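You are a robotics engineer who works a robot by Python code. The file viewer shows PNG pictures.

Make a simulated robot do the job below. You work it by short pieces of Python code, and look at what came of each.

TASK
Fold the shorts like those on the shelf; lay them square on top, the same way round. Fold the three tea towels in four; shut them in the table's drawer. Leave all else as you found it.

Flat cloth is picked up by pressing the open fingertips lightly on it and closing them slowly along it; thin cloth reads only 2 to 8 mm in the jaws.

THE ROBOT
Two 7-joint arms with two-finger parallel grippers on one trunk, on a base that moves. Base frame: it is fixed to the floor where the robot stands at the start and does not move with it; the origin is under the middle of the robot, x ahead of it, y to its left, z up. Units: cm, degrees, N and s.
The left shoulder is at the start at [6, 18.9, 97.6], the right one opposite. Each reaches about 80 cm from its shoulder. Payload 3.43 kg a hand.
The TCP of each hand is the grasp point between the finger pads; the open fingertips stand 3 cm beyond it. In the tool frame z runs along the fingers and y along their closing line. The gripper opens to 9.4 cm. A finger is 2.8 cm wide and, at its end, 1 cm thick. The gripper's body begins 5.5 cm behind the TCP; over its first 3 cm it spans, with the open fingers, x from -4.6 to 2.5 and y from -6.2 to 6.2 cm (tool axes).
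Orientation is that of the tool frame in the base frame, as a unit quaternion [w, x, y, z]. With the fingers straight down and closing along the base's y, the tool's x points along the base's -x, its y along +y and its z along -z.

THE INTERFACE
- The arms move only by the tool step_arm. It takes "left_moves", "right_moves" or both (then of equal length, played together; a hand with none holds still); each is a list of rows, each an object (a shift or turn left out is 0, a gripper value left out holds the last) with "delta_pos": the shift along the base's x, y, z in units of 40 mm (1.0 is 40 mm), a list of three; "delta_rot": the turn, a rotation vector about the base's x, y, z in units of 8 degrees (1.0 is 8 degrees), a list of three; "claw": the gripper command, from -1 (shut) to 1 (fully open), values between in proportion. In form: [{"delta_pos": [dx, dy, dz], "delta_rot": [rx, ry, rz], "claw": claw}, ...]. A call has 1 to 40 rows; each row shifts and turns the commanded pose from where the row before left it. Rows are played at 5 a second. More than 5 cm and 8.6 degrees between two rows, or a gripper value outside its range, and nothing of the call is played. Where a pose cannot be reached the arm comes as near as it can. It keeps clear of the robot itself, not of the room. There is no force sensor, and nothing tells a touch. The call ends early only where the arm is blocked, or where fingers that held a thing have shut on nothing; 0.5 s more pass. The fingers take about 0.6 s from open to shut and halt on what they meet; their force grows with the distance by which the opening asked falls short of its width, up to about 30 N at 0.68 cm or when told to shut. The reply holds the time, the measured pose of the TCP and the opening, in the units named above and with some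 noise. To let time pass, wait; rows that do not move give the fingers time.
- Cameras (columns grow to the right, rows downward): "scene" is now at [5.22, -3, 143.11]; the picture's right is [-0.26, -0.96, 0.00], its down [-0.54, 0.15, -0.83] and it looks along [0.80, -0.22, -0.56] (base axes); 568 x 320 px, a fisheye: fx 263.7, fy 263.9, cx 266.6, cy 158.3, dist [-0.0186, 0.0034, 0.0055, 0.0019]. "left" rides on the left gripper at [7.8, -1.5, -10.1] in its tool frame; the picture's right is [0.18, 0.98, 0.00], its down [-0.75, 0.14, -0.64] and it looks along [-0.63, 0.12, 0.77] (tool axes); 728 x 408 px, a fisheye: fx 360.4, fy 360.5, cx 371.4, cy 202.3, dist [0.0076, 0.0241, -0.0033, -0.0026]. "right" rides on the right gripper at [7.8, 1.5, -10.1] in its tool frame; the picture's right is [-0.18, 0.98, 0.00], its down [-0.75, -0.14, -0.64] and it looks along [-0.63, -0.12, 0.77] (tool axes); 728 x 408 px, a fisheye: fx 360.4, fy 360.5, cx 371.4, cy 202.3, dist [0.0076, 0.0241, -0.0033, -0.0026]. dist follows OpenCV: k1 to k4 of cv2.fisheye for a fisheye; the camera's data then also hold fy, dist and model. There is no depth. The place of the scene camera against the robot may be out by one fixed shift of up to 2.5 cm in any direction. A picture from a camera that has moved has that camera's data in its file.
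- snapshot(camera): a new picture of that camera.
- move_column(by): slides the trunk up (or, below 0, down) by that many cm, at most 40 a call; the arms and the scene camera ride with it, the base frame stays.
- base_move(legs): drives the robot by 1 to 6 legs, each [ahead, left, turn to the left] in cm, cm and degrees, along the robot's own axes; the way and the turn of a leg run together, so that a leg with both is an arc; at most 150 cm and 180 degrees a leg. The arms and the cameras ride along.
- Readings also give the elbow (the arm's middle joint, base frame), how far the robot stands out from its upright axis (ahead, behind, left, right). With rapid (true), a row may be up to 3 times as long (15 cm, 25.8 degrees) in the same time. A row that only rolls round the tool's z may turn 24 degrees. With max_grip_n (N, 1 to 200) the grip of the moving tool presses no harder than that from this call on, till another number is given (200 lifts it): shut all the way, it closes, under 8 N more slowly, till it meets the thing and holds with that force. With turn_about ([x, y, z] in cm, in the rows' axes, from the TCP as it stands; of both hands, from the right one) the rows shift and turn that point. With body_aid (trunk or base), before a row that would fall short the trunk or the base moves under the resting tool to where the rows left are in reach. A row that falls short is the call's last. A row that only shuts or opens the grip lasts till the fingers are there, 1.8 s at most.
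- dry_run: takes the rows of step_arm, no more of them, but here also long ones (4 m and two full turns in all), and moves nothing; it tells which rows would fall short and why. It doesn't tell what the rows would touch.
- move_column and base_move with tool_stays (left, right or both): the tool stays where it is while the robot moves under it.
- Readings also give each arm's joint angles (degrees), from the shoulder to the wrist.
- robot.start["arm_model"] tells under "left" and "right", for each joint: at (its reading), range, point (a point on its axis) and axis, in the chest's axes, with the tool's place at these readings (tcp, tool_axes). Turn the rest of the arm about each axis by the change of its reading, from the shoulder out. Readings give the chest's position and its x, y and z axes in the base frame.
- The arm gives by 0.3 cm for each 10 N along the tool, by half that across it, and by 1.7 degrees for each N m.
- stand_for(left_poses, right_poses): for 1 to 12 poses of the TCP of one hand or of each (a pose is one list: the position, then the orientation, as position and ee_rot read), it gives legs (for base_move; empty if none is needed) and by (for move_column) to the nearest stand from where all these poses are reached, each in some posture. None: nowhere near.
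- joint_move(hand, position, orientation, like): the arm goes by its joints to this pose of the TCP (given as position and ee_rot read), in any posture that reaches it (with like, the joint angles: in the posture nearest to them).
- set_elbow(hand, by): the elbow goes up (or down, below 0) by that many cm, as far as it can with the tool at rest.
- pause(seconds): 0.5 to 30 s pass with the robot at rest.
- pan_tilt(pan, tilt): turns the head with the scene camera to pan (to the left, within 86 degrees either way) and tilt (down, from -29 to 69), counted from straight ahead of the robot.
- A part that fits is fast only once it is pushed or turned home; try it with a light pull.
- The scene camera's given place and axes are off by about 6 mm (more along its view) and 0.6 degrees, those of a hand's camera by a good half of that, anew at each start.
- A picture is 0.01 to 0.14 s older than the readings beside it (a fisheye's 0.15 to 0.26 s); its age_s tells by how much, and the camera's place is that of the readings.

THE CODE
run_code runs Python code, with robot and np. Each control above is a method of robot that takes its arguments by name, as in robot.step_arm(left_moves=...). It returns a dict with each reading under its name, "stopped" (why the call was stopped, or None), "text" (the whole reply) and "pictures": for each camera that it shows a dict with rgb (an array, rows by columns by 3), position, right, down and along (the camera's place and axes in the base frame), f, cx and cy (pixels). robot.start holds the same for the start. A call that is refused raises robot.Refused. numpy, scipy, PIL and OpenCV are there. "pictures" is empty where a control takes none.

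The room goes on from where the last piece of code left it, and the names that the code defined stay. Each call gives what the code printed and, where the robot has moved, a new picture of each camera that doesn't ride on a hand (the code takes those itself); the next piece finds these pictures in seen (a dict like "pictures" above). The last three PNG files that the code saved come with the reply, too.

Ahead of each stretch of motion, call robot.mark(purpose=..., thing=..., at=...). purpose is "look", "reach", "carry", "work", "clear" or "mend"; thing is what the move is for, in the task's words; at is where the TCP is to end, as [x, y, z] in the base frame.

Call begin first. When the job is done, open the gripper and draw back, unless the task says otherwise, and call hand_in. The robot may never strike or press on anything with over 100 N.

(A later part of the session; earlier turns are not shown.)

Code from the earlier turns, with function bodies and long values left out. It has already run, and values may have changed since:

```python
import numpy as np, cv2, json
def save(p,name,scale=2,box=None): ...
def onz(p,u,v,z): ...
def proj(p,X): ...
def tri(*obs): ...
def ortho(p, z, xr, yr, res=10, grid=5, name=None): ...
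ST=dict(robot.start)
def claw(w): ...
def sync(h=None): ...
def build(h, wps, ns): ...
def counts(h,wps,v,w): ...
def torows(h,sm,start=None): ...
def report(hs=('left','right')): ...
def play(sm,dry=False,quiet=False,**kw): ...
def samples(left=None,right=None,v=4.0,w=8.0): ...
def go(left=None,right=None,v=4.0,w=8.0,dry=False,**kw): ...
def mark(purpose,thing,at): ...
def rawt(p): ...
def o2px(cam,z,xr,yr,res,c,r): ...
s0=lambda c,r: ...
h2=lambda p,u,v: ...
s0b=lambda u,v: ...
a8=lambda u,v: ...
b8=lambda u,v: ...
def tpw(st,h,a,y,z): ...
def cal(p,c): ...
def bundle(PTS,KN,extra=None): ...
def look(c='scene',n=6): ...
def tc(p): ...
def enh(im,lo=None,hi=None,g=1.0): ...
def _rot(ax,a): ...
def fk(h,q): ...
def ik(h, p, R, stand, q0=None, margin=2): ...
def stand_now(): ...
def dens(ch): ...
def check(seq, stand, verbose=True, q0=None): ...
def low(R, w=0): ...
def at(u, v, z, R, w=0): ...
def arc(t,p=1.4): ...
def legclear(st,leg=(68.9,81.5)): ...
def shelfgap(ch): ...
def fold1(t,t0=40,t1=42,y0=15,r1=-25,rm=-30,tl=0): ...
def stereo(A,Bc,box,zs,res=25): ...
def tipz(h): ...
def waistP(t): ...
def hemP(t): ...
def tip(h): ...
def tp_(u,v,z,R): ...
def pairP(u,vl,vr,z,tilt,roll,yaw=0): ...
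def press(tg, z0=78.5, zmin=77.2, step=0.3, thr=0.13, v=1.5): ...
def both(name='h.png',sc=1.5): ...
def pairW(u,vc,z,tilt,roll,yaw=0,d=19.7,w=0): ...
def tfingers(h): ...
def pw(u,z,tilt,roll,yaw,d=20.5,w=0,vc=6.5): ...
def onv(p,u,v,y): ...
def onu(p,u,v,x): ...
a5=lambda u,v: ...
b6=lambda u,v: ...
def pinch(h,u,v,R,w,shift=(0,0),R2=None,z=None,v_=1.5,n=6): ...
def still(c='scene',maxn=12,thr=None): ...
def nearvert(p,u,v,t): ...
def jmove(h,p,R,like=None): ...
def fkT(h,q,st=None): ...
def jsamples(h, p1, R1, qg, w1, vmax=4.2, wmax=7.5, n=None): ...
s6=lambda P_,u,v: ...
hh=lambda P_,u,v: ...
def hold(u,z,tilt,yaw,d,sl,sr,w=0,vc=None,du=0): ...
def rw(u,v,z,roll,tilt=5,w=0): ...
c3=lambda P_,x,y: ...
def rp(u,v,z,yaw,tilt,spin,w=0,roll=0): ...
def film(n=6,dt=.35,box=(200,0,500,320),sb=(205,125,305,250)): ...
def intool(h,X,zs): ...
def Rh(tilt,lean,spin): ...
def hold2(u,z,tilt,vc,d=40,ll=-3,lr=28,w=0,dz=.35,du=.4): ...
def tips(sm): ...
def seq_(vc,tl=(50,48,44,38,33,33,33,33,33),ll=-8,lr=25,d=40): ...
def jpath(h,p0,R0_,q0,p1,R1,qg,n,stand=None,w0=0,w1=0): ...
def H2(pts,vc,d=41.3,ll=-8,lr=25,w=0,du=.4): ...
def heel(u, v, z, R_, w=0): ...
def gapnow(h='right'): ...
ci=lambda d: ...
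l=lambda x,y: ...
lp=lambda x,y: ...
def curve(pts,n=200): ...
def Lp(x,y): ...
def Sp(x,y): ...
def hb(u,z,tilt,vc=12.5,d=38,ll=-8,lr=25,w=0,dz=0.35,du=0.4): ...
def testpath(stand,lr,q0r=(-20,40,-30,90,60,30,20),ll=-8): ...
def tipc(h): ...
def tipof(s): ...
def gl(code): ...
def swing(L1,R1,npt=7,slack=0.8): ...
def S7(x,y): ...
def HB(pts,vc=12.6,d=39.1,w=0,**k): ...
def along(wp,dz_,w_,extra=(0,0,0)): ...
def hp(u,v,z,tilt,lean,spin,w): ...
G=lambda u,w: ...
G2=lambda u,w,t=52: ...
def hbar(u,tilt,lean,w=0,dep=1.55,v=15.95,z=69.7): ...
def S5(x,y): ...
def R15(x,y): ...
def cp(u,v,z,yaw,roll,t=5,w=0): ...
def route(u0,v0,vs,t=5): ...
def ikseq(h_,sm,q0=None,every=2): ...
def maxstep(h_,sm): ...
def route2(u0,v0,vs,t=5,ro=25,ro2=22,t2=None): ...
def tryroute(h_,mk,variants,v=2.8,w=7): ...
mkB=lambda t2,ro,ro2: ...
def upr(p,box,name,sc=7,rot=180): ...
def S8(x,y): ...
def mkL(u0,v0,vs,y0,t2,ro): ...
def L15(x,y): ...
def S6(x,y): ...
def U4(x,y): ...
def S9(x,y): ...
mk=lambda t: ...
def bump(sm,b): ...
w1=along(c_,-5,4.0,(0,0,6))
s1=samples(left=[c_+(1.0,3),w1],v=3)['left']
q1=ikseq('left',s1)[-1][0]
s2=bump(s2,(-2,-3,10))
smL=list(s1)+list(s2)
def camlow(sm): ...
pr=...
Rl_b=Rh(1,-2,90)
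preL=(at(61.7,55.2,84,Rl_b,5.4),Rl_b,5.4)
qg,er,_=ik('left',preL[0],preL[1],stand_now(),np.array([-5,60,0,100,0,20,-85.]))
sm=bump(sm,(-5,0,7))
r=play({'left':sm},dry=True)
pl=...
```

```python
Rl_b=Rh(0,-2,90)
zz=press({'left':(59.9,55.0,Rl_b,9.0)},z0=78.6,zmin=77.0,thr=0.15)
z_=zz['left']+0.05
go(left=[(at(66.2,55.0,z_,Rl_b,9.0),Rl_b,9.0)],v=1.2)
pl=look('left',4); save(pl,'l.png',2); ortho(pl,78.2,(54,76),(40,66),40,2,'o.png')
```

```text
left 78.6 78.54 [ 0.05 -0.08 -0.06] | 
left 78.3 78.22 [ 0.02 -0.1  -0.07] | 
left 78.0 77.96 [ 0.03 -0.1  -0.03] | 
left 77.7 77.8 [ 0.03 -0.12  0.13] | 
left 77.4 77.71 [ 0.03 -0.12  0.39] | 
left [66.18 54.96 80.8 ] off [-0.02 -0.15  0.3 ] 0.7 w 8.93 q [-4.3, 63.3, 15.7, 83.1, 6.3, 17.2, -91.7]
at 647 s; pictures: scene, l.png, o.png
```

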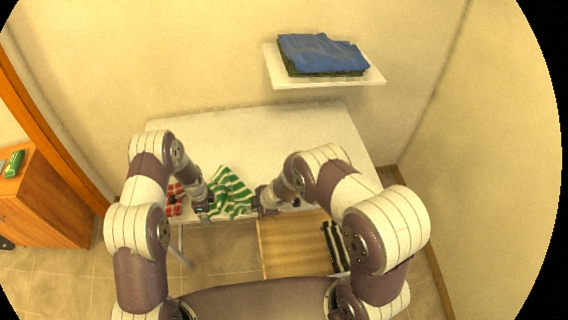

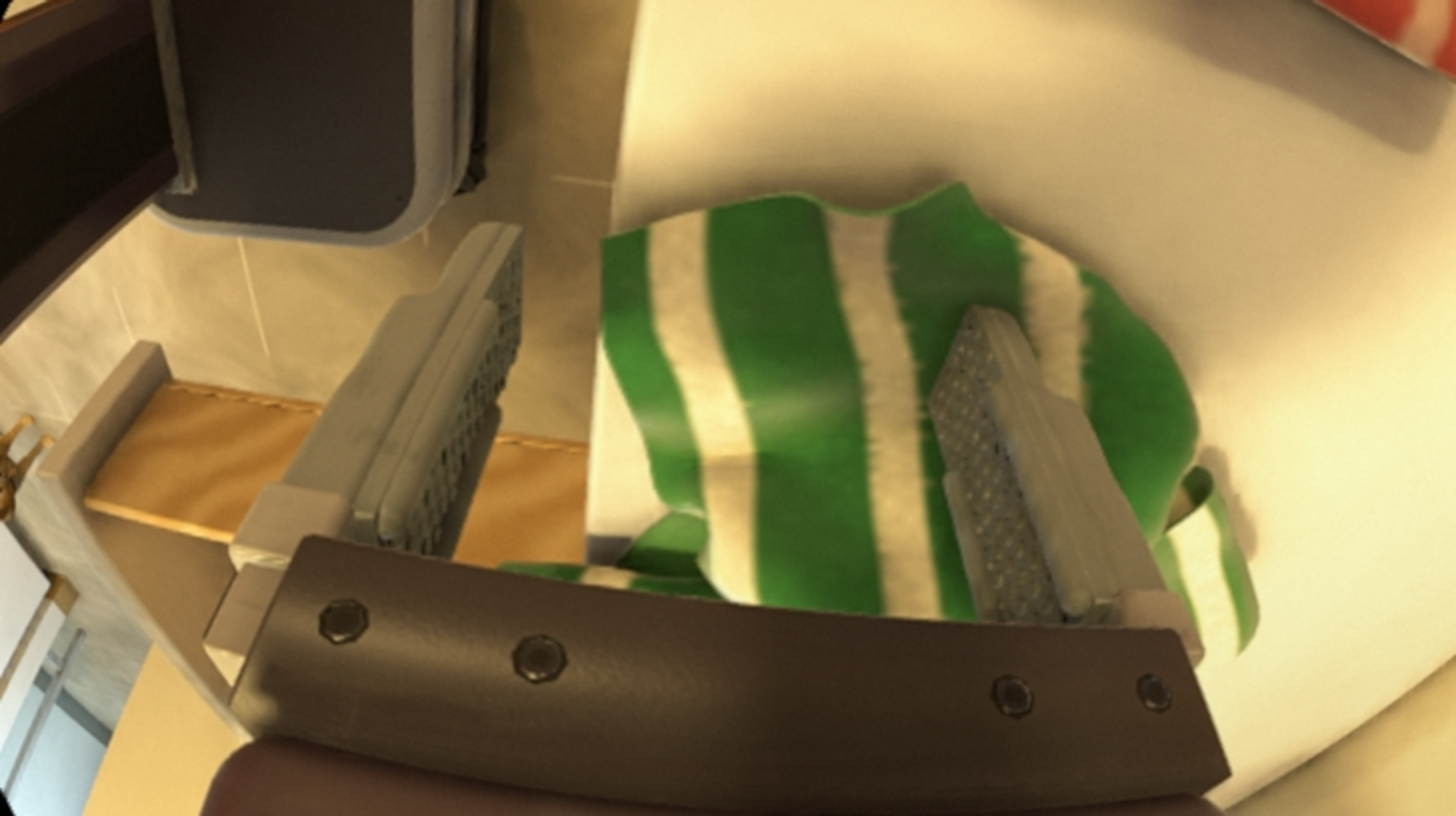

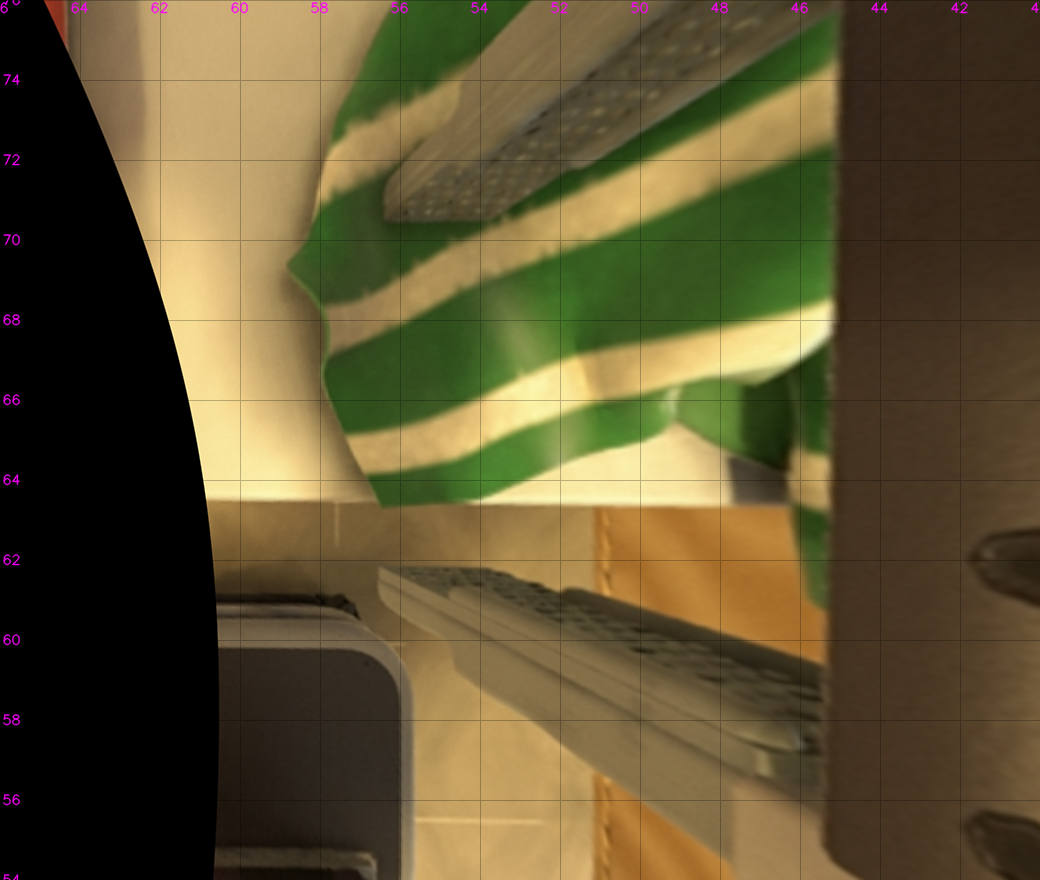

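```python
report()
import inspect
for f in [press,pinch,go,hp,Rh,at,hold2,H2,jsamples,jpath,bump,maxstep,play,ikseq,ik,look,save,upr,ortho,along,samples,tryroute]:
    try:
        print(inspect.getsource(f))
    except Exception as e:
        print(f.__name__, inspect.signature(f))
```

```text
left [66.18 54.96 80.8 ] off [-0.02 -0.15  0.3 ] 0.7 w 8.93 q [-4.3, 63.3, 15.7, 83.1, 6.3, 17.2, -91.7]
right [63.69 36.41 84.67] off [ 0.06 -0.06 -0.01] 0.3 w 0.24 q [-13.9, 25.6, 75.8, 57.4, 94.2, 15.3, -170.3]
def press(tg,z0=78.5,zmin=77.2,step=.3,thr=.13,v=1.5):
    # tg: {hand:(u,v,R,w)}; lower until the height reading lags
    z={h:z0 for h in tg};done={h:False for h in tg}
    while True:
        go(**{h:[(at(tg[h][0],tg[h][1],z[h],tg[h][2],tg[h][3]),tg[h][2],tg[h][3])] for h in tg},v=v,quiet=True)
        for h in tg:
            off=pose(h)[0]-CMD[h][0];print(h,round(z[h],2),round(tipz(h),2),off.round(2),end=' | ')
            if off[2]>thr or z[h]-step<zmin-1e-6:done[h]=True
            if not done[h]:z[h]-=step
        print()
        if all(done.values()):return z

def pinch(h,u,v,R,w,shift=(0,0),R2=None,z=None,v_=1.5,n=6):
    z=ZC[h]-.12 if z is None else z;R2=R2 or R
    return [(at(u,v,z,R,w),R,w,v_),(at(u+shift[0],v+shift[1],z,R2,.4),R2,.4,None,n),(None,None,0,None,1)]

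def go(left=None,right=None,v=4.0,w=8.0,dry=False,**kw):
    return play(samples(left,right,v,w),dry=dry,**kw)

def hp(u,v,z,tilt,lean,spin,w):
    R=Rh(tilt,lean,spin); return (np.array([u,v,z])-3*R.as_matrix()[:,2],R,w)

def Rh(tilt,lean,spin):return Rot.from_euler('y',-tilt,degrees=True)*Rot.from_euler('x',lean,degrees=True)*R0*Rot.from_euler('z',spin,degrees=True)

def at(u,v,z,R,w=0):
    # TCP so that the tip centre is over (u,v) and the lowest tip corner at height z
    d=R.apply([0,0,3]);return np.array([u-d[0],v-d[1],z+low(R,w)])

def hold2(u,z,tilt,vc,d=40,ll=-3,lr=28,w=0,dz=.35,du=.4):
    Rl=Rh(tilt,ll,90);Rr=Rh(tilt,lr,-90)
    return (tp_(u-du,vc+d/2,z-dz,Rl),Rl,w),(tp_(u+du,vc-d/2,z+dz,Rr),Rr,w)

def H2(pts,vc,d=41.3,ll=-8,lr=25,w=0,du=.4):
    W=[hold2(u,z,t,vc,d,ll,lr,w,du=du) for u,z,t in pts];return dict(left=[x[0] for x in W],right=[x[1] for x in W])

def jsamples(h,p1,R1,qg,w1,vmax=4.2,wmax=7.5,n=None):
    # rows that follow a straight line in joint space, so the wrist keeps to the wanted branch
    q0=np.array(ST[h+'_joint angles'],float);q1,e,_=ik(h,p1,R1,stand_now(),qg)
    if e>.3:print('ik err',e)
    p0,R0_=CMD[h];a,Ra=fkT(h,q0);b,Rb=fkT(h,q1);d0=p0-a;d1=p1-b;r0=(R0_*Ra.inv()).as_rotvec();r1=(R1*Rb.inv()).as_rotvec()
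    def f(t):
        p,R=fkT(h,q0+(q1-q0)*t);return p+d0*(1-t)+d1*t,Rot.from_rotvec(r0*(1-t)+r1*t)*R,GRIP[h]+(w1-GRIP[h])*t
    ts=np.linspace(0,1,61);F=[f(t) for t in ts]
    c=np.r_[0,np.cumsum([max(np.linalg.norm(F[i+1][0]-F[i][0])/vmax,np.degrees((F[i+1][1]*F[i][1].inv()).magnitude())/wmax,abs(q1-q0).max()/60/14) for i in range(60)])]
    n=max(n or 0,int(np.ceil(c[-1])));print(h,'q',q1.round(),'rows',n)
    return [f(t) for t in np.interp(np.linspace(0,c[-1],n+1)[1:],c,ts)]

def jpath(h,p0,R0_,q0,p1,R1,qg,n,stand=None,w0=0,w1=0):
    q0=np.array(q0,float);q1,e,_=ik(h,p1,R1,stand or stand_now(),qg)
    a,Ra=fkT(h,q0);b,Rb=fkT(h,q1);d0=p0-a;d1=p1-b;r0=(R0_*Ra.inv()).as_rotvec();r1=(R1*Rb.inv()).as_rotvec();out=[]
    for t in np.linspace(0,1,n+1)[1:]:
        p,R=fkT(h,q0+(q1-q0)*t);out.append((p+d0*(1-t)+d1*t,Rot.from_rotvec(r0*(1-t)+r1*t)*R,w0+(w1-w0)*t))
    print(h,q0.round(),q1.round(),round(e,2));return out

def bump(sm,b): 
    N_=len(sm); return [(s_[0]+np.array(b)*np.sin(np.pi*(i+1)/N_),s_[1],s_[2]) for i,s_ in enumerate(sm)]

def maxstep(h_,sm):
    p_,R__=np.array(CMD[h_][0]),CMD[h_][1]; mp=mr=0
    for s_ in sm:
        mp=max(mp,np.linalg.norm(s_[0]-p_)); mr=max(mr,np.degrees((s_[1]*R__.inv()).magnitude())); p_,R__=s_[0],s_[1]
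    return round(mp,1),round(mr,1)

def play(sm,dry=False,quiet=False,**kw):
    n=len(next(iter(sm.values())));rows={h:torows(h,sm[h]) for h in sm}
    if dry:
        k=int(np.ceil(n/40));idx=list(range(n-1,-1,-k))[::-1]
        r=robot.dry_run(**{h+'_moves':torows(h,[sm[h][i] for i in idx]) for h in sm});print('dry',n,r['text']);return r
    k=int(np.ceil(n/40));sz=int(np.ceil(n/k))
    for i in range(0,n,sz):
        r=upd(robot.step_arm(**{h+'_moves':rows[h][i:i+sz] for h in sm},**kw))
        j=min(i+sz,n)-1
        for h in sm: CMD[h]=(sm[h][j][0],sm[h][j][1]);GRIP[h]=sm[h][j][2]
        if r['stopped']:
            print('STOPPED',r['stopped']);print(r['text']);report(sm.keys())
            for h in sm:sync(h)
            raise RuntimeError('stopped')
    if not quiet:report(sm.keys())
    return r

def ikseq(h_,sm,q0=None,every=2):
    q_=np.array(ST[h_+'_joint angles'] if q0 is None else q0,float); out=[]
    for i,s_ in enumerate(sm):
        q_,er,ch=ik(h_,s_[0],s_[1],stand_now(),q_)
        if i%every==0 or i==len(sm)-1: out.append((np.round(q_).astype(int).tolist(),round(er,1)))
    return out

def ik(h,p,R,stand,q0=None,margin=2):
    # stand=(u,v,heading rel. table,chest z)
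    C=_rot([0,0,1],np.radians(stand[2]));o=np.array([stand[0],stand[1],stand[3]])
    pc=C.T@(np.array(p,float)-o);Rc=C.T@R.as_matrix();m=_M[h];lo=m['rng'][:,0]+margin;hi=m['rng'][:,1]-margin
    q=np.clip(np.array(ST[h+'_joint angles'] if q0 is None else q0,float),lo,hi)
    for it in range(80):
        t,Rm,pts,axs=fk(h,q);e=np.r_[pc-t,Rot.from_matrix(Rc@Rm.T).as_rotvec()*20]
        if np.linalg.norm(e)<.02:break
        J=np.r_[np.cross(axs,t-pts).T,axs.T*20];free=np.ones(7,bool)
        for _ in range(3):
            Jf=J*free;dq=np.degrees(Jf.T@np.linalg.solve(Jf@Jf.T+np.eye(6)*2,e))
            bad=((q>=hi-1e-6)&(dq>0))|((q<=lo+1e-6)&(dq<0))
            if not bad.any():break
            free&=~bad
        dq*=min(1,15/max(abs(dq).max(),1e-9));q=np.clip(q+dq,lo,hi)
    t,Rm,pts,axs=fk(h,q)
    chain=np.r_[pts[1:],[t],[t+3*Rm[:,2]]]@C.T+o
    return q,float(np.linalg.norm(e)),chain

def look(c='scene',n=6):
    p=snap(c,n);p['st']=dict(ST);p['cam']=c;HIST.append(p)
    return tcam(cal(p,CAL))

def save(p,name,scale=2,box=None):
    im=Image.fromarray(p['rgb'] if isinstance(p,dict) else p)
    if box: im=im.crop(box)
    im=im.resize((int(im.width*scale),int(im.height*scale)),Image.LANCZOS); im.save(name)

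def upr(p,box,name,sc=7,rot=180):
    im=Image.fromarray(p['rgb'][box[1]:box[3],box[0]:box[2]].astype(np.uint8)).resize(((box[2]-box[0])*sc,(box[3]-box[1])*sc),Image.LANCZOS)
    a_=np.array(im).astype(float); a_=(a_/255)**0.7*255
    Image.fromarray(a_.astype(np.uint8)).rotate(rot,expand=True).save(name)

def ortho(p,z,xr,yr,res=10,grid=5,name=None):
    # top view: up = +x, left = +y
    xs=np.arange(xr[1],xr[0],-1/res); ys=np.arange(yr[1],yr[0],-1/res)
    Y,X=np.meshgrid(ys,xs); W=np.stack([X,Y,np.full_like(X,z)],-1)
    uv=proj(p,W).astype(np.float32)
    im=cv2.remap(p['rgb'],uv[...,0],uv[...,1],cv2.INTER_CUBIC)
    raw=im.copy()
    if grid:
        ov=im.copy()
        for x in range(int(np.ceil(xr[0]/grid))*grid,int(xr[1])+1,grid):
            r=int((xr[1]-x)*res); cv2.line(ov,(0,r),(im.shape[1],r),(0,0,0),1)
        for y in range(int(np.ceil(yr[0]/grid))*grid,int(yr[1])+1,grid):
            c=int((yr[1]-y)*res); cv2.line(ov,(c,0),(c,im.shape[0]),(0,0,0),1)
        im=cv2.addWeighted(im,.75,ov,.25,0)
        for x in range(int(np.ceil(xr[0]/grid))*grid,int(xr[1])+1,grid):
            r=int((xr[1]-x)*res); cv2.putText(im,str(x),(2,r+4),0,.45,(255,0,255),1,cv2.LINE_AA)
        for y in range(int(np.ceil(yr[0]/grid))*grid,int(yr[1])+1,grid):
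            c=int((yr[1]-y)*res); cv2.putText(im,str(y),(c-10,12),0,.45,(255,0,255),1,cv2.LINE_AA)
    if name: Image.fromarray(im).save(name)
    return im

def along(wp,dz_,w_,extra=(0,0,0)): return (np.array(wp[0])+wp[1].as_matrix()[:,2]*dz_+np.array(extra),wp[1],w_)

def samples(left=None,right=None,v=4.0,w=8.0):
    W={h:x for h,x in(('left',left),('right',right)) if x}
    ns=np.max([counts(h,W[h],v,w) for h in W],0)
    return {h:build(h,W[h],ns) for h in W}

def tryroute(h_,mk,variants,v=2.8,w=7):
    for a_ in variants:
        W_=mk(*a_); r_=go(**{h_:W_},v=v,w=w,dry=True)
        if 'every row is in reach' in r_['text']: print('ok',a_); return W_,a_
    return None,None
at 647 s; pictures: none, as the robot has not moved
```

```python
ps=look('scene'); save(ps,'s.png',2.5)
pl=look('left'); save(pl,'l.png',2)
ortho(ps,78,(55,95),(25,90),14,5,'o.png')
print(tipc('left'),tipc('right'),stand_now())
```

```text
(array([66.2      , 55.       , 77.4988593]), Rotation.from_matrix(array([[-1.66479244e-16,  1.00000000e+00,  6.93889390e-18],
                            [ 9.99390827e-01,  1.66587664e-16, -3.48994967e-02],
                            [-3.48994967e-02,  0.00000000e+00, -9.99390827e-01]]))) (array([64.5, 37.5, 82. ]), Rotation.from_matrix(array([[ 1.05690037e-01, -9.51056516e-01,  2.90380989e-01],
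                            [-9.39692621e-01,  1.04083409e-16,  3.42020143e-01],
                            [-3.25280486e-01, -3.09016994e-01, -8.93700790e-01]]))) (np.float64(17.957215847582106), np.float64(39.94449397605815), np.float64(-0.04687057522117424), np.float64(119.21))
at 652 s; pictures: s.png, l.png, o.png
```

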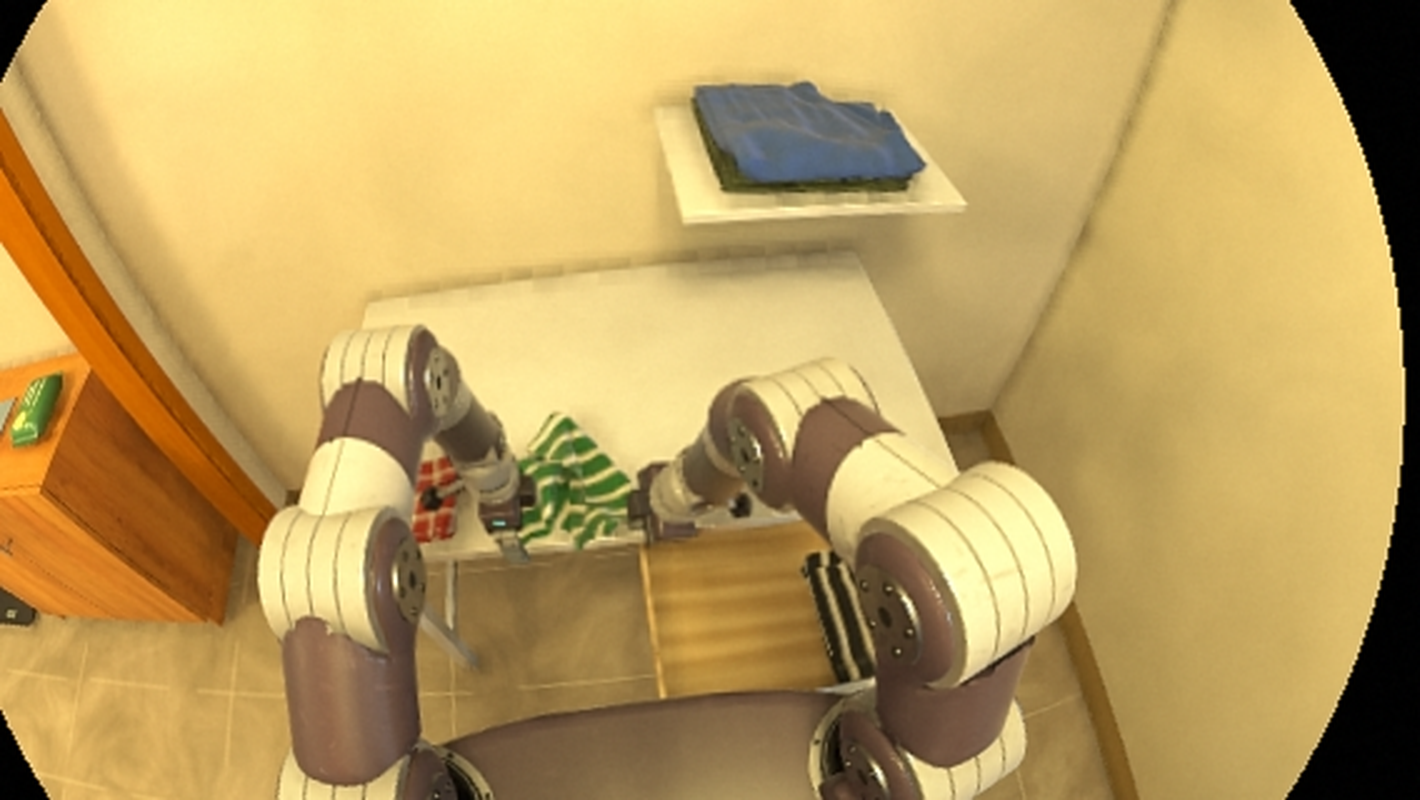

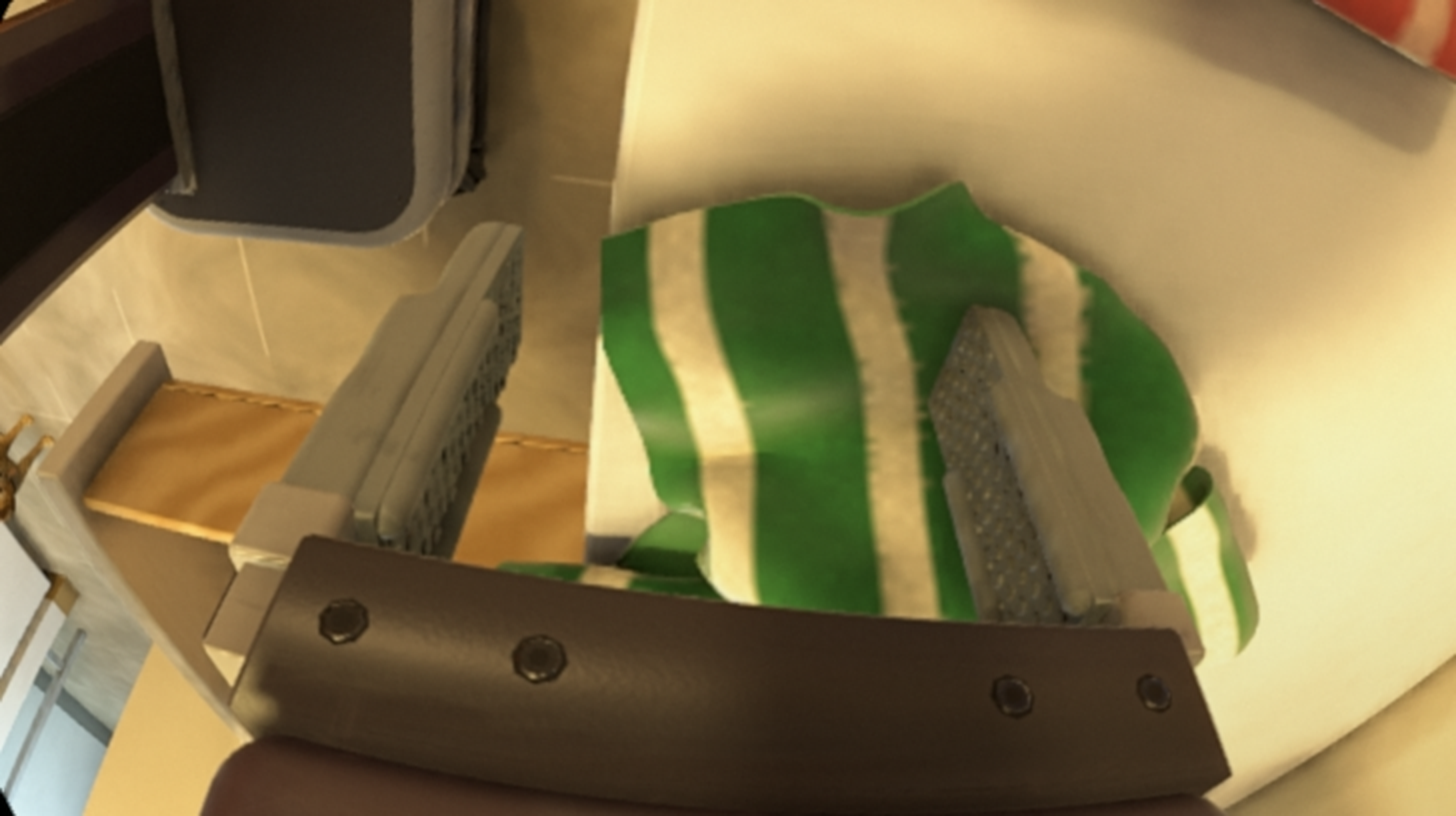

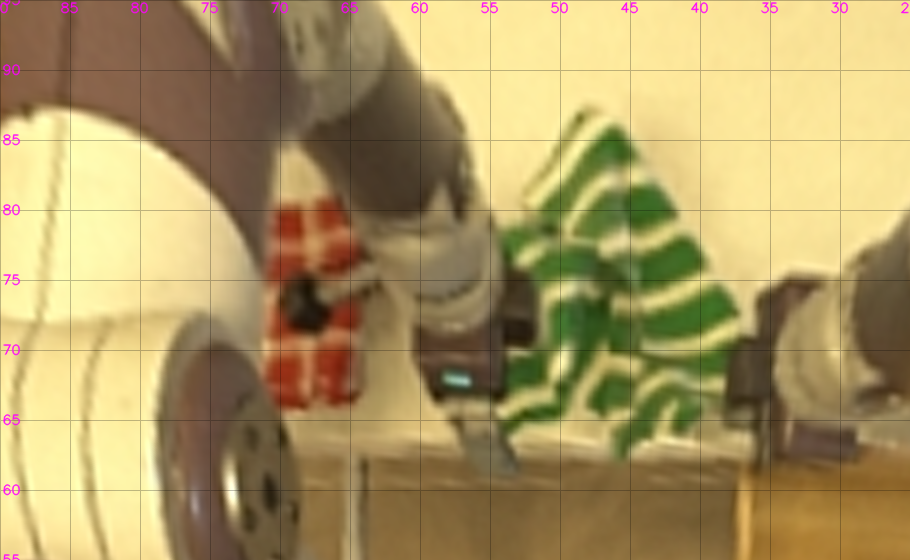

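```python
Rl=Rh(0,-2,90)
mark('mend','green tea towel',(66,55.8,80.7))
go(left=[(at(66.2,55.0,79.4,Rl,8.9),Rl,8.9),(at(64.1,55.8,79.2,Rl,4.8),Rl,4.8)],v=2)
pl=look('left'); save(pl,'l.png',2)
print(onz(pl,hh(pl,602,238),77.8) if False else '')
```

```text
left [64.15 55.75 82.19] off [ 0.05 -0.16 -0.06] 0.2 w 4.83 q [-3.5, 58.4, 17.8, 88.6, 7.0, 15.2, -93.3]
at 653 s; pictures: scene, l.png
```

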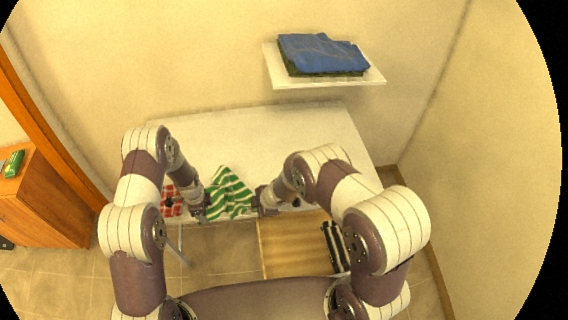

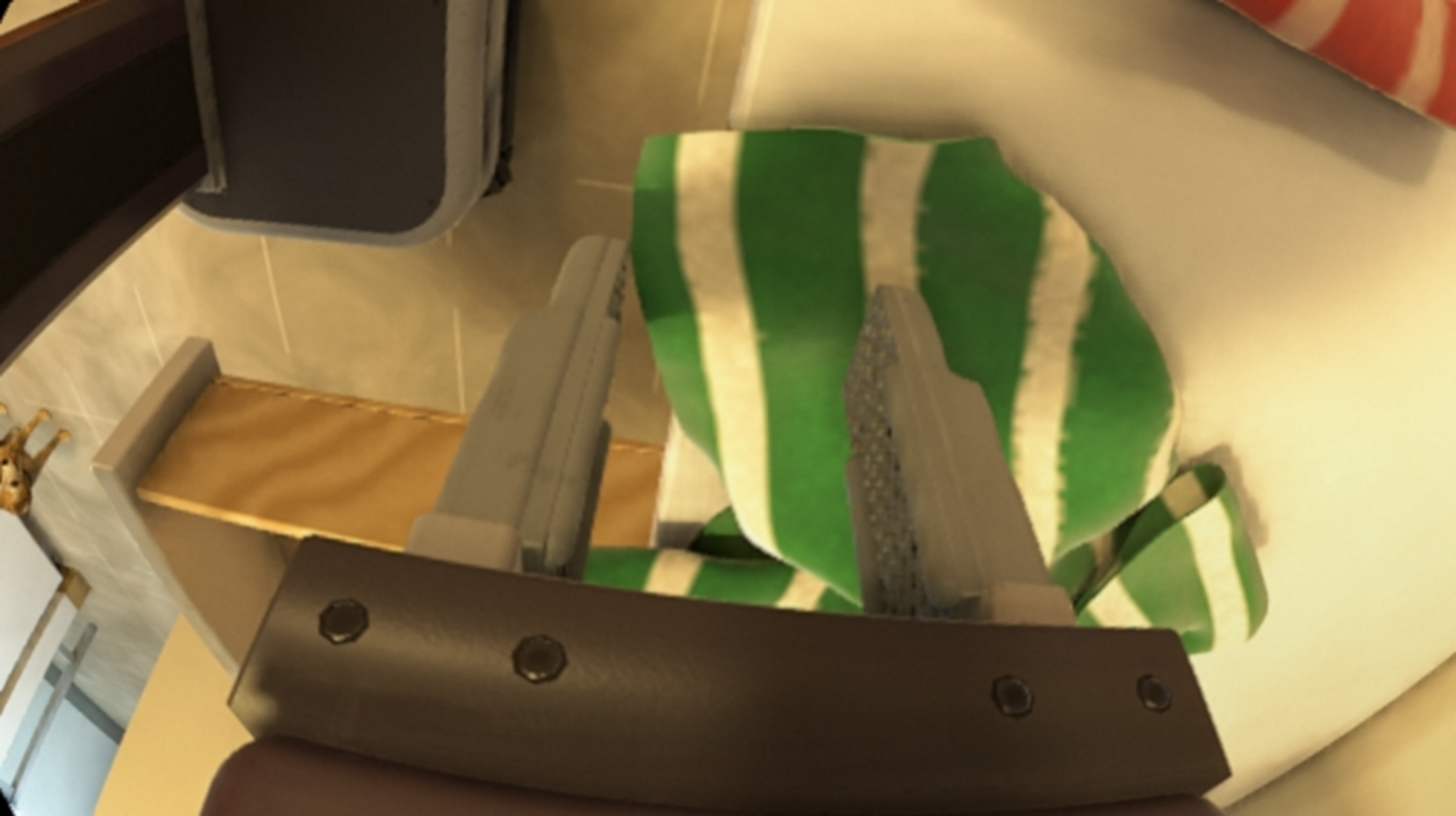

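```python
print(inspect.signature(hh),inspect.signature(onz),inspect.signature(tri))
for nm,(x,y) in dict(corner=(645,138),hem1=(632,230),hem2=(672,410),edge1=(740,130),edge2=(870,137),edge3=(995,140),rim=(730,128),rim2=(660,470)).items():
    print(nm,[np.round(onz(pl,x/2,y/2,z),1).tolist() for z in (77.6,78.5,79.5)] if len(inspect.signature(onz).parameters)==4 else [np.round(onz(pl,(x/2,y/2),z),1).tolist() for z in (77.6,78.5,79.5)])
pr=look('right'); save(pr,'r.png',2)
ps=look('scene'); upr(ps,(170,160,290,240),'s.png',9,0)
```

```text
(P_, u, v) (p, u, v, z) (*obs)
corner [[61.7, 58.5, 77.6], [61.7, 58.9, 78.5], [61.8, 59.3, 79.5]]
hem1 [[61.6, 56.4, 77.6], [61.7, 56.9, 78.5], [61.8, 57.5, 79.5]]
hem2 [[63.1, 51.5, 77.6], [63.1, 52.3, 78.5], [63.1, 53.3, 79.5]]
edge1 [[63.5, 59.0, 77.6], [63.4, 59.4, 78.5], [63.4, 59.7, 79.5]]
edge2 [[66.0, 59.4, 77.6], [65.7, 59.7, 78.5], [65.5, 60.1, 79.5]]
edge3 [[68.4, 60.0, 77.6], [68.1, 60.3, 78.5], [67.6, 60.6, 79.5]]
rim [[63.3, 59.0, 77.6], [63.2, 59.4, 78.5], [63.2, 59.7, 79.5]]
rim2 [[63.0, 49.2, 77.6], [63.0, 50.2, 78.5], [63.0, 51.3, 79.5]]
at 653 s; pictures: r.png, s.png
```

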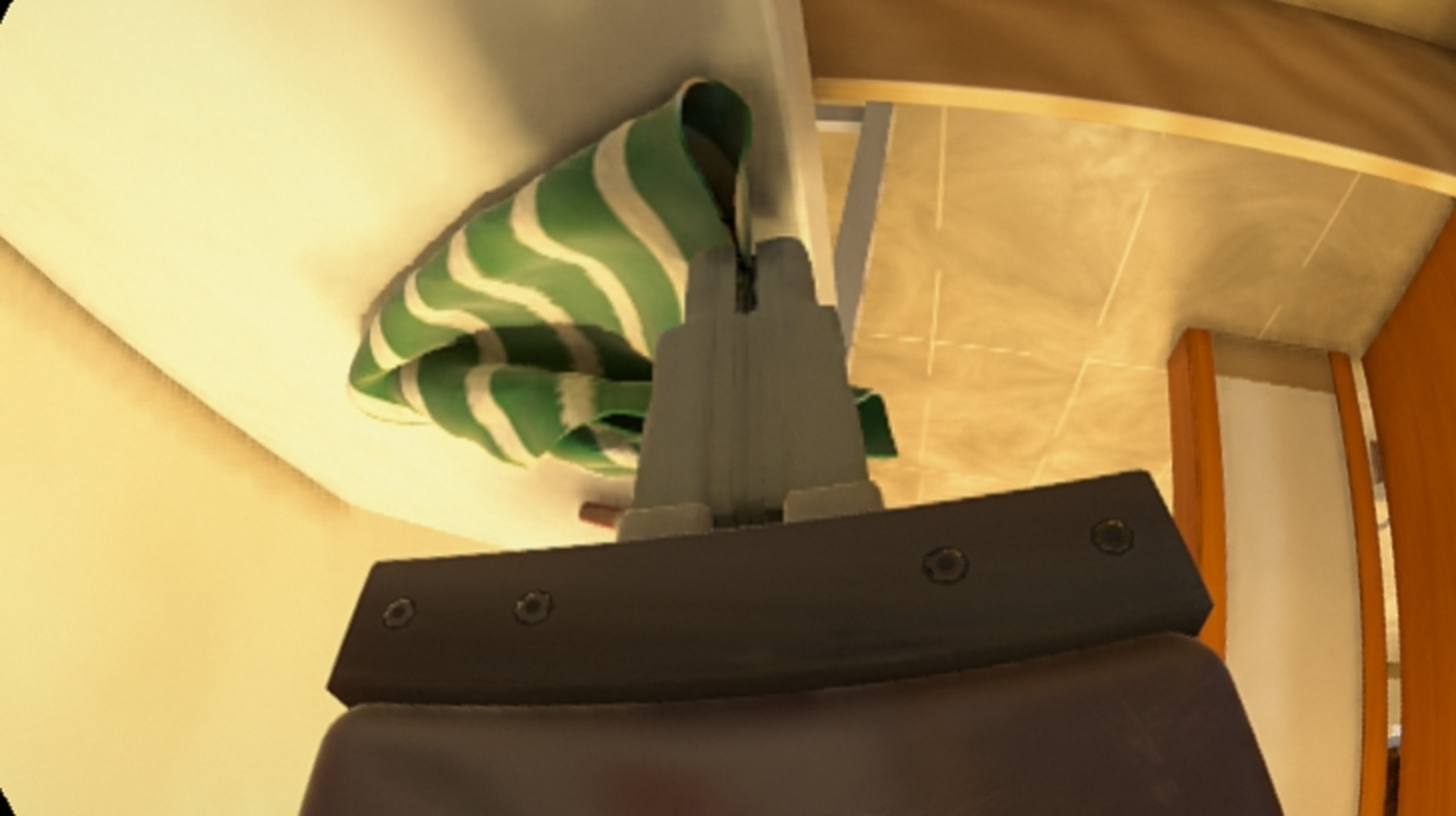

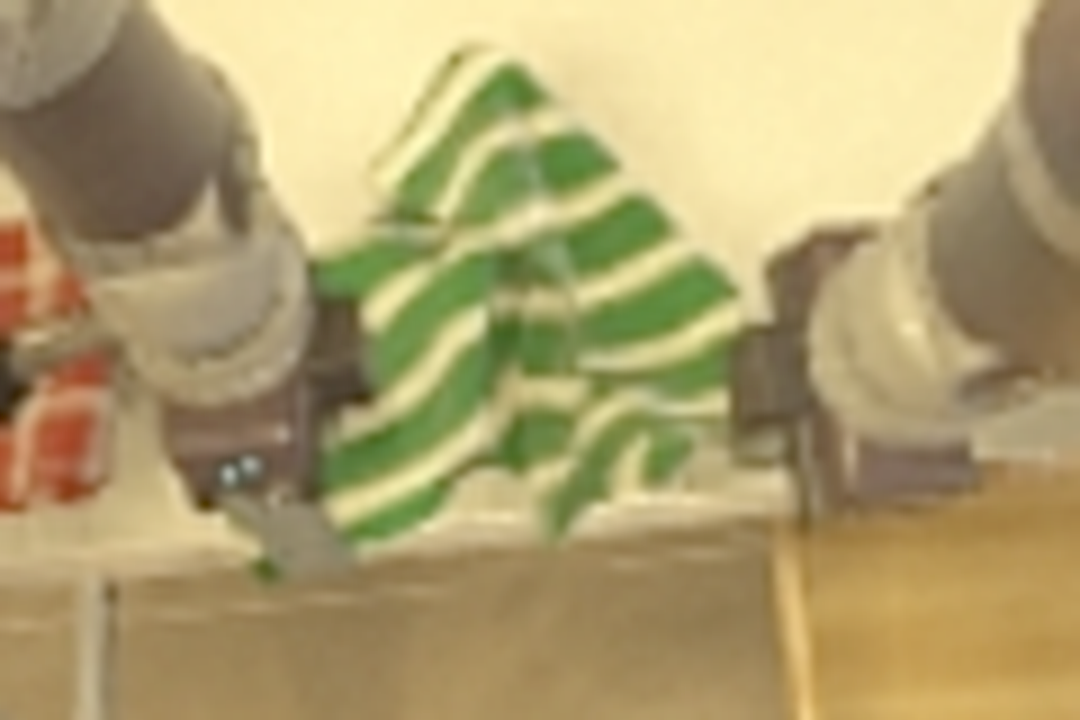

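```python
go(left=[(at(62.7,57.3,78.9,Rl,4.8),Rl,4.8)],v=2,quiet=True)
zz=press({'left':(62.7,57.3,Rl,4.8)},78.1,77.4,step=.25,thr=.2)
z_=zz['left']
go(left=[(at(64.9,57.3,z_,Rl,4.8),Rl,4.8)],v=1.0)
pl=look('left'); save(pl,'l.png',2)
```

```text
left 78.1 77.97 [ 0.04 -0.1  -0.13] | 
left 77.85 77.86 [ 0.02 -0.17  0.01] | 
left 77.6 77.83 [ 0.05 -0.17  0.23] | 
left [64.94 57.25 80.85] off [ 0.04 -0.15  0.2 ] 0.3 w 4.79 q [-1.3, 61.3, 17.6, 85.2, 6.3, 15.7, -94.8]
at 657 s; pictures: scene, l.png
```

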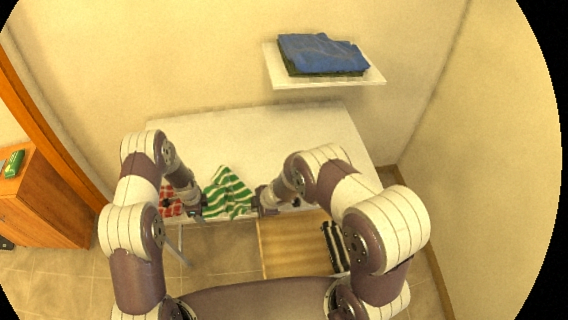

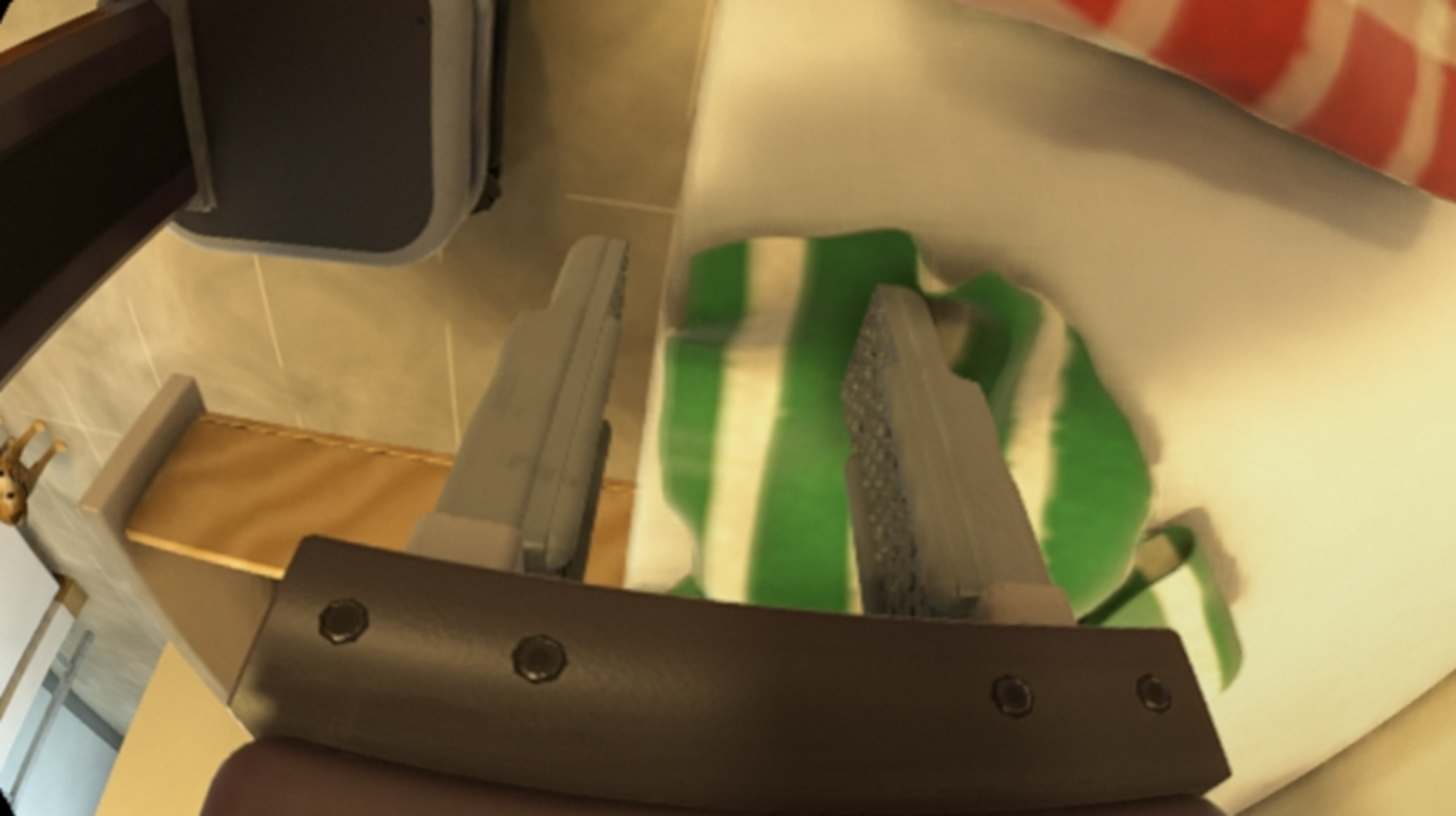

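```python
R2=Rh(2,-2,90)
go(left=[(at(65.4,57.3,77.38,R2,3.8),R2,3.8,None,2),(at(66.9,57.3,77.42,R2,.4),R2,.4,None,6),(None,None,0,None,1)])
pl=look('left'); save(pl,'l.png',2)
```

```text
left [66.86 57.26 80.81] off [ 0.06 -0.15  0.3 ] 0.2 w 0.32 q [-1.1, 63.1, 16.4, 82.1, 7.0, 16.6, -95.5]
at 666 s; pictures: scene, l.png
```

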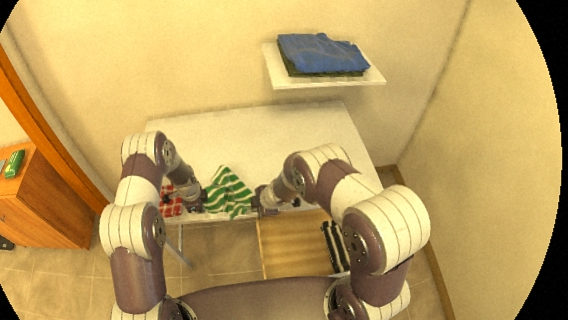

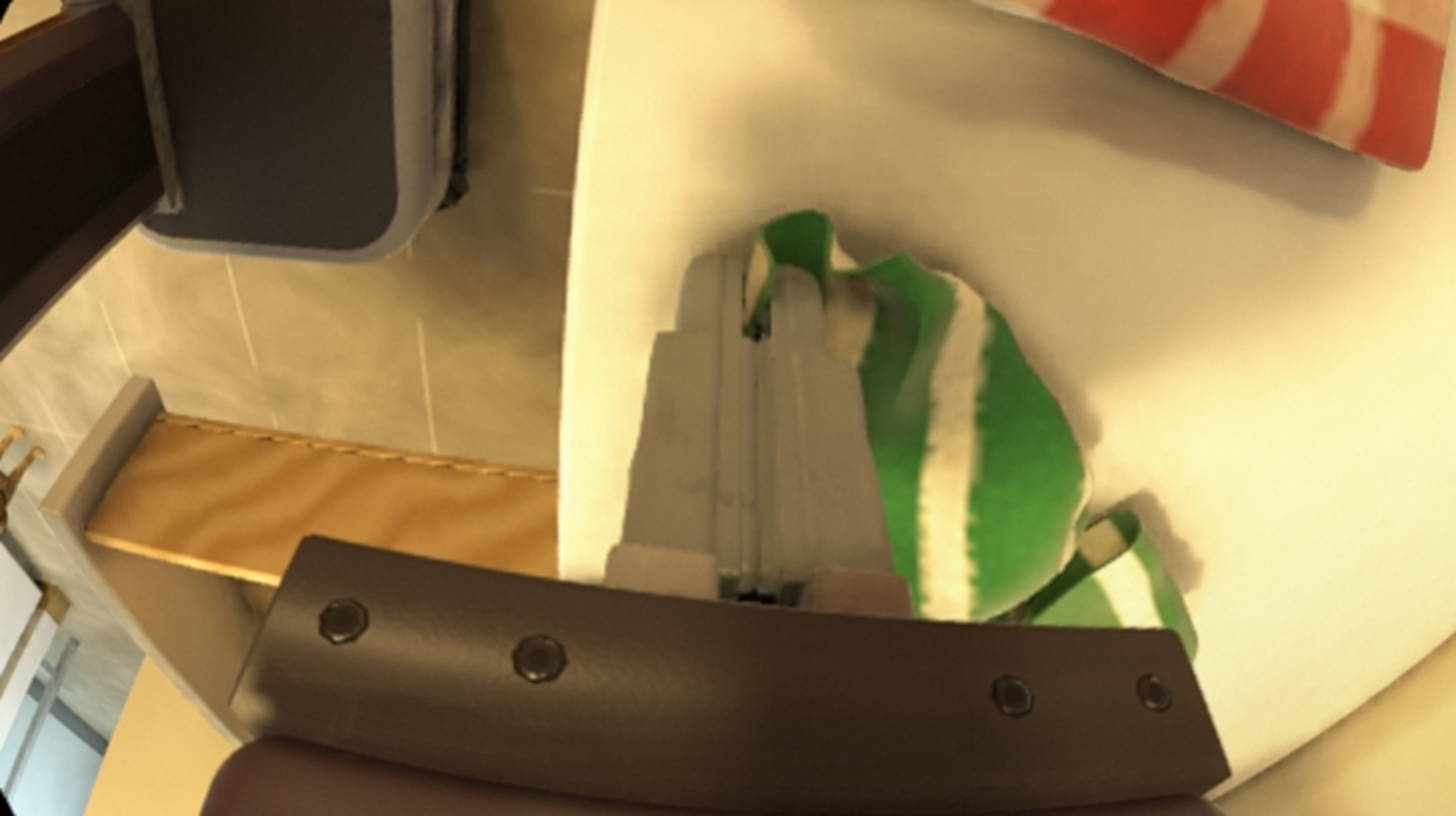

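```python
VC=38.5
def hg(u,z,t,vc=VC,d=41.3,ll=-25,lr=25,w=0,du=.4,dz=.35):
    return hp(u-du,vc+d/2,z-dz,t,ll,-90,w),hp(u+du,vc-d/2,z+dz,t,lr,-90,w)
def HG(pts,**k):
    W=[hg(*p,**k) for p in pts]; return dict(left=[x[0] for x in W],right=[x[1] for x in W])
pts=[(60,108,42),(60,103,42),(63.5,101.5,40),(68,99.3,37),(79,93.3,33),(87,88.3,30),(84,89.6,32),(77,88,34),(71.3,83.5,36),(69,80.2,38)]
for h_,seeds in (('left',[[0,40,30,90,-100,30,30],[0,40,30,90,60,-30,150]]),('right',[[0,40,30,90,-70,-30,-30],[0,40,30,90,100,30,-170]])):
  for sd in seeds:
    q_=sd;print(h_,sd)
    for p in pts:
        W=hg(*p)[0 if h_=='left' else 1]
        q_,e,ch=ik(h_,W[0],W[1],stand_now(),q_);print('  ',p,q_.round().astype(int).tolist(),round(e,2))
```

```text
left [0, 40, 30, 90, -100, 30, 30]
   (60, 108, 42) [26, 7, 19, 136, 101, 41, -39] 0.0
   (60, 103, 42) [26, 13, 28, 131, 112, 44, -54] 0.01
   (63.5, 101.5, 40) [22, 19, 25, 124, 111, 41, -48] 0.01
   (68, 99.3, 37) [18, 28, 21, 115, 107, 37, -38] 0.0
   (79, 93.3, 33) [13, 54, 8, 90, 88, 32, -10] 0.0
   (87, 88.3, 30) [11, 80, -6, 62, 60, 35, 24] 0.01
   (84, 89.6, 32) [12, 70, -1, 75, 75, 32, 6] 0.0
   (77, 88, 34) [14, 59, 11, 90, 102, 33, -28] 0.0
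   (71.3, 83.5, 36) [17, 58, 22, 93, 119, 40, -52] 0.0
   (69, 80.2, 38) [18, 62, 27, 92, 125, 45, -62] 0.01
left [0, 40, 30, 90, 60, -30, 150]
   (60, 108, 42) [26, -1, 30, 129, -82, -40, 145] 0.0
   (60, 103, 42) [26, 4, 40, 124, -72, -43, 131] 0.01
   (63.5, 101.5, 40) [22, 11, 38, 116, -72, -40, 136] 0.01
   (68, 99.3, 37) [18, 22, 33, 107, -77, -36, 146] 0.0
   (79, 93.3, 33) [13, 53, 9, 89, -93, -32, 170] 0.01
   (87, 88.3, 30) [11, 83, -21, 85, -89, -29, 170] 3.23
   (84, 89.6, 32) [12, 74, -12, 87, -91, -31, 170] 1.44
   (77, 88, 34) [14, 69, -8, 101, -76, -33, 150] 0.0
   (71.3, 83.5, 36) [17, 70, -2, 108, -58, -41, 124] 0.01
   (69, 80.2, 38) [18, 75, 2, 107, -52, -47, 114] 0.01
right [0, 40, 30, 90, -70, -30, -30]
   (60, 108, 42) [30, 2, 27, 126, -90, -42, -30] 0.0
   (60, 103, 42) [30, 7, 35, 122, -80, -43, -44] 0.01
   (63.5, 101.5, 40) [26, 14, 33, 115, -80, -40, -39] 0.01
   (68, 99.3, 37) [22, 24, 28, 106, -85, -37, -29] 0.0
   (79, 93.3, 33) [17, 52, 14, 82, -102, -34, -3] 0.0
   (87, 88.3, 30) [14, 80, -2, 54, -125, -40, 29] 0.0
   (84, 89.6, 32) [15, 69, 4, 67, -113, -35, 12] 0.02
   (77, 88, 34) [17, 56, 18, 81, -89, -34, -19] 0.01
   (71.3, 83.5, 36) [20, 54, 31, 84, -71, -38, -44] 0.0
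   (69, 80.2, 38) [22, 56, 36, 82, -64, -42, -54] 0.01
right [0, 40, 30, 90, 100, 30, -170]
   (60, 108, 42) [26, -16, 55, 99, 60, 42, -170] 3.74
   (60, 103, 42) [26, -16, 71, 86, 60, 42, -170] 4.72
   (63.5, 101.5, 40) [25, -16, 85, 69, 62, 43, -170] 2.79
   (68, 99.3, 37) [22, -11, 93, 53, 64, 41, -170] 0.39
   (79, 93.3, 33) [17, 31, 70, 30, 58, 40, -157] 0.01
   (87, 88.3, 30) [14, 69, 34, 17, 46, 46, -139] 0.02
   (84, 89.6, 32) [15, 54, 52, 20, 52, 42, -148] 0.0
   (77, 88, 34) [17, 35, 78, 23, 64, 38, -166] 0.0
   (71.3, 83.5, 36) [20, 34, 93, 13, 65, 39, -170] 1.57
   (69, 80.2, 38) [21, 42, 93, 6, 63, 40, -170] 3.27
at 666 s; pictures: none, as the robot has not moved
```

```python
def desc(s_):
    M=s_[1].as_matrix(); return np.round(s_[0]+3*M[:,2],1).tolist(), 'z',np.round(M[:,2],2).tolist(),'x(cam)',np.round(M[:,0],2).tolist()
qL=np.array(ST['left_joint angles']);qR=np.array(ST['right_joint angles'])
L1,R1=hg(61,106,42,d=38)
smL=jsamples('left',L1[0],L1[1],[26,7,19,136,101,41,-39],0,n=24)
smR=jsamples('right',R1[0],R1[1],[30,2,27,126,-90,-42,-30],0,n=len(smL))
print(len(smL),len(smR))
for i in range(0,len(smL),3): print(i,desc(smL[i]))
for i in range(0,len(smR),3): print(i,desc(smR[i]))
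print(maxstep('left',smL),maxstep('right',smR))
```

```text
left q [ 21.   9.  23. 133. 110.  41. -45.] rows 24
right q [ 26.   4.  31. 124. -82. -41. -36.] rows 24
24 24
0 ([66.2, 57.4, 78.6], 'z', [0.02, -0.06, -1.0], 'x(cam)', [-0.12, 0.99, -0.06])
3 ([64.2, 57.3, 82.0], 'z', [-0.01, -0.14, -0.99], 'x(cam)', [-0.47, 0.88, -0.12])
6 ([62.6, 56.8, 85.5], 'z', [-0.01, -0.24, -0.97], 'x(cam)', [-0.75, 0.64, -0.15])
9 ([61.4, 56.1, 89.1], 'z', [0.03, -0.34, -0.94], 'x(cam)', [-0.93, 0.33, -0.15])
12 ([60.7, 55.4, 92.8], 'z', [0.11, -0.42, -0.9], 'x(cam)', [-0.99, -0.03, -0.11])
15 ([60.4, 55.1, 96.4], 'z', [0.22, -0.48, -0.85], 'x(cam)', [-0.93, -0.38, -0.03])
18 ([60.5, 55.3, 100.0], 'z', [0.36, -0.5, -0.79], 'x(cam)', [-0.75, -0.66, 0.08])
21 ([60.6, 56.3, 103.5], 'z', [0.51, -0.47, -0.72], 'x(cam)', [-0.48, -0.85, 0.22])
0 ([64.6, 35.3, 82.4], 'z', [0.28, 0.29, -0.91], 'x(cam)', [0.09, -0.96, -0.28])
3 ([65.5, 28.6, 84.2], 'z', [0.3, 0.13, -0.94], 'x(cam)', [0.05, -0.99, -0.12])
6 ([67.1, 22.5, 87.2], 'z', [0.37, 0.0, -0.93], 'x(cam)', [0.01, -1.0, 0.0])
9 ([68.8, 17.7, 91.0], 'z', [0.48, -0.07, -0.88], 'x(cam)', [-0.01, -1.0, 0.08])
12 ([70.0, 14.9, 95.2], 'z', [0.59, -0.07, -0.81], 'x(cam)', [-0.01, -1.0, 0.09])
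15 ([70.1, 14.1, 99.2], 'z', [0.67, 0.0, -0.74], 'x(cam)', [0.04, -1.0, 0.04])
18 ([68.6, 15.2, 102.6], 'z', [0.71, 0.14, -0.69], 'x(cam)', [0.13, -0.99, -0.07])
21 ([65.0, 17.6, 105.2], 'z', [0.67, 0.31, -0.67], 'x(cam)', [0.23, -0.95, -0.21])
(np.float64(1.3), np.float64(7.2)) (np.float64(2.2), np.float64(4.0))
at 666 s; pictures: none, as the robot has not moved
```

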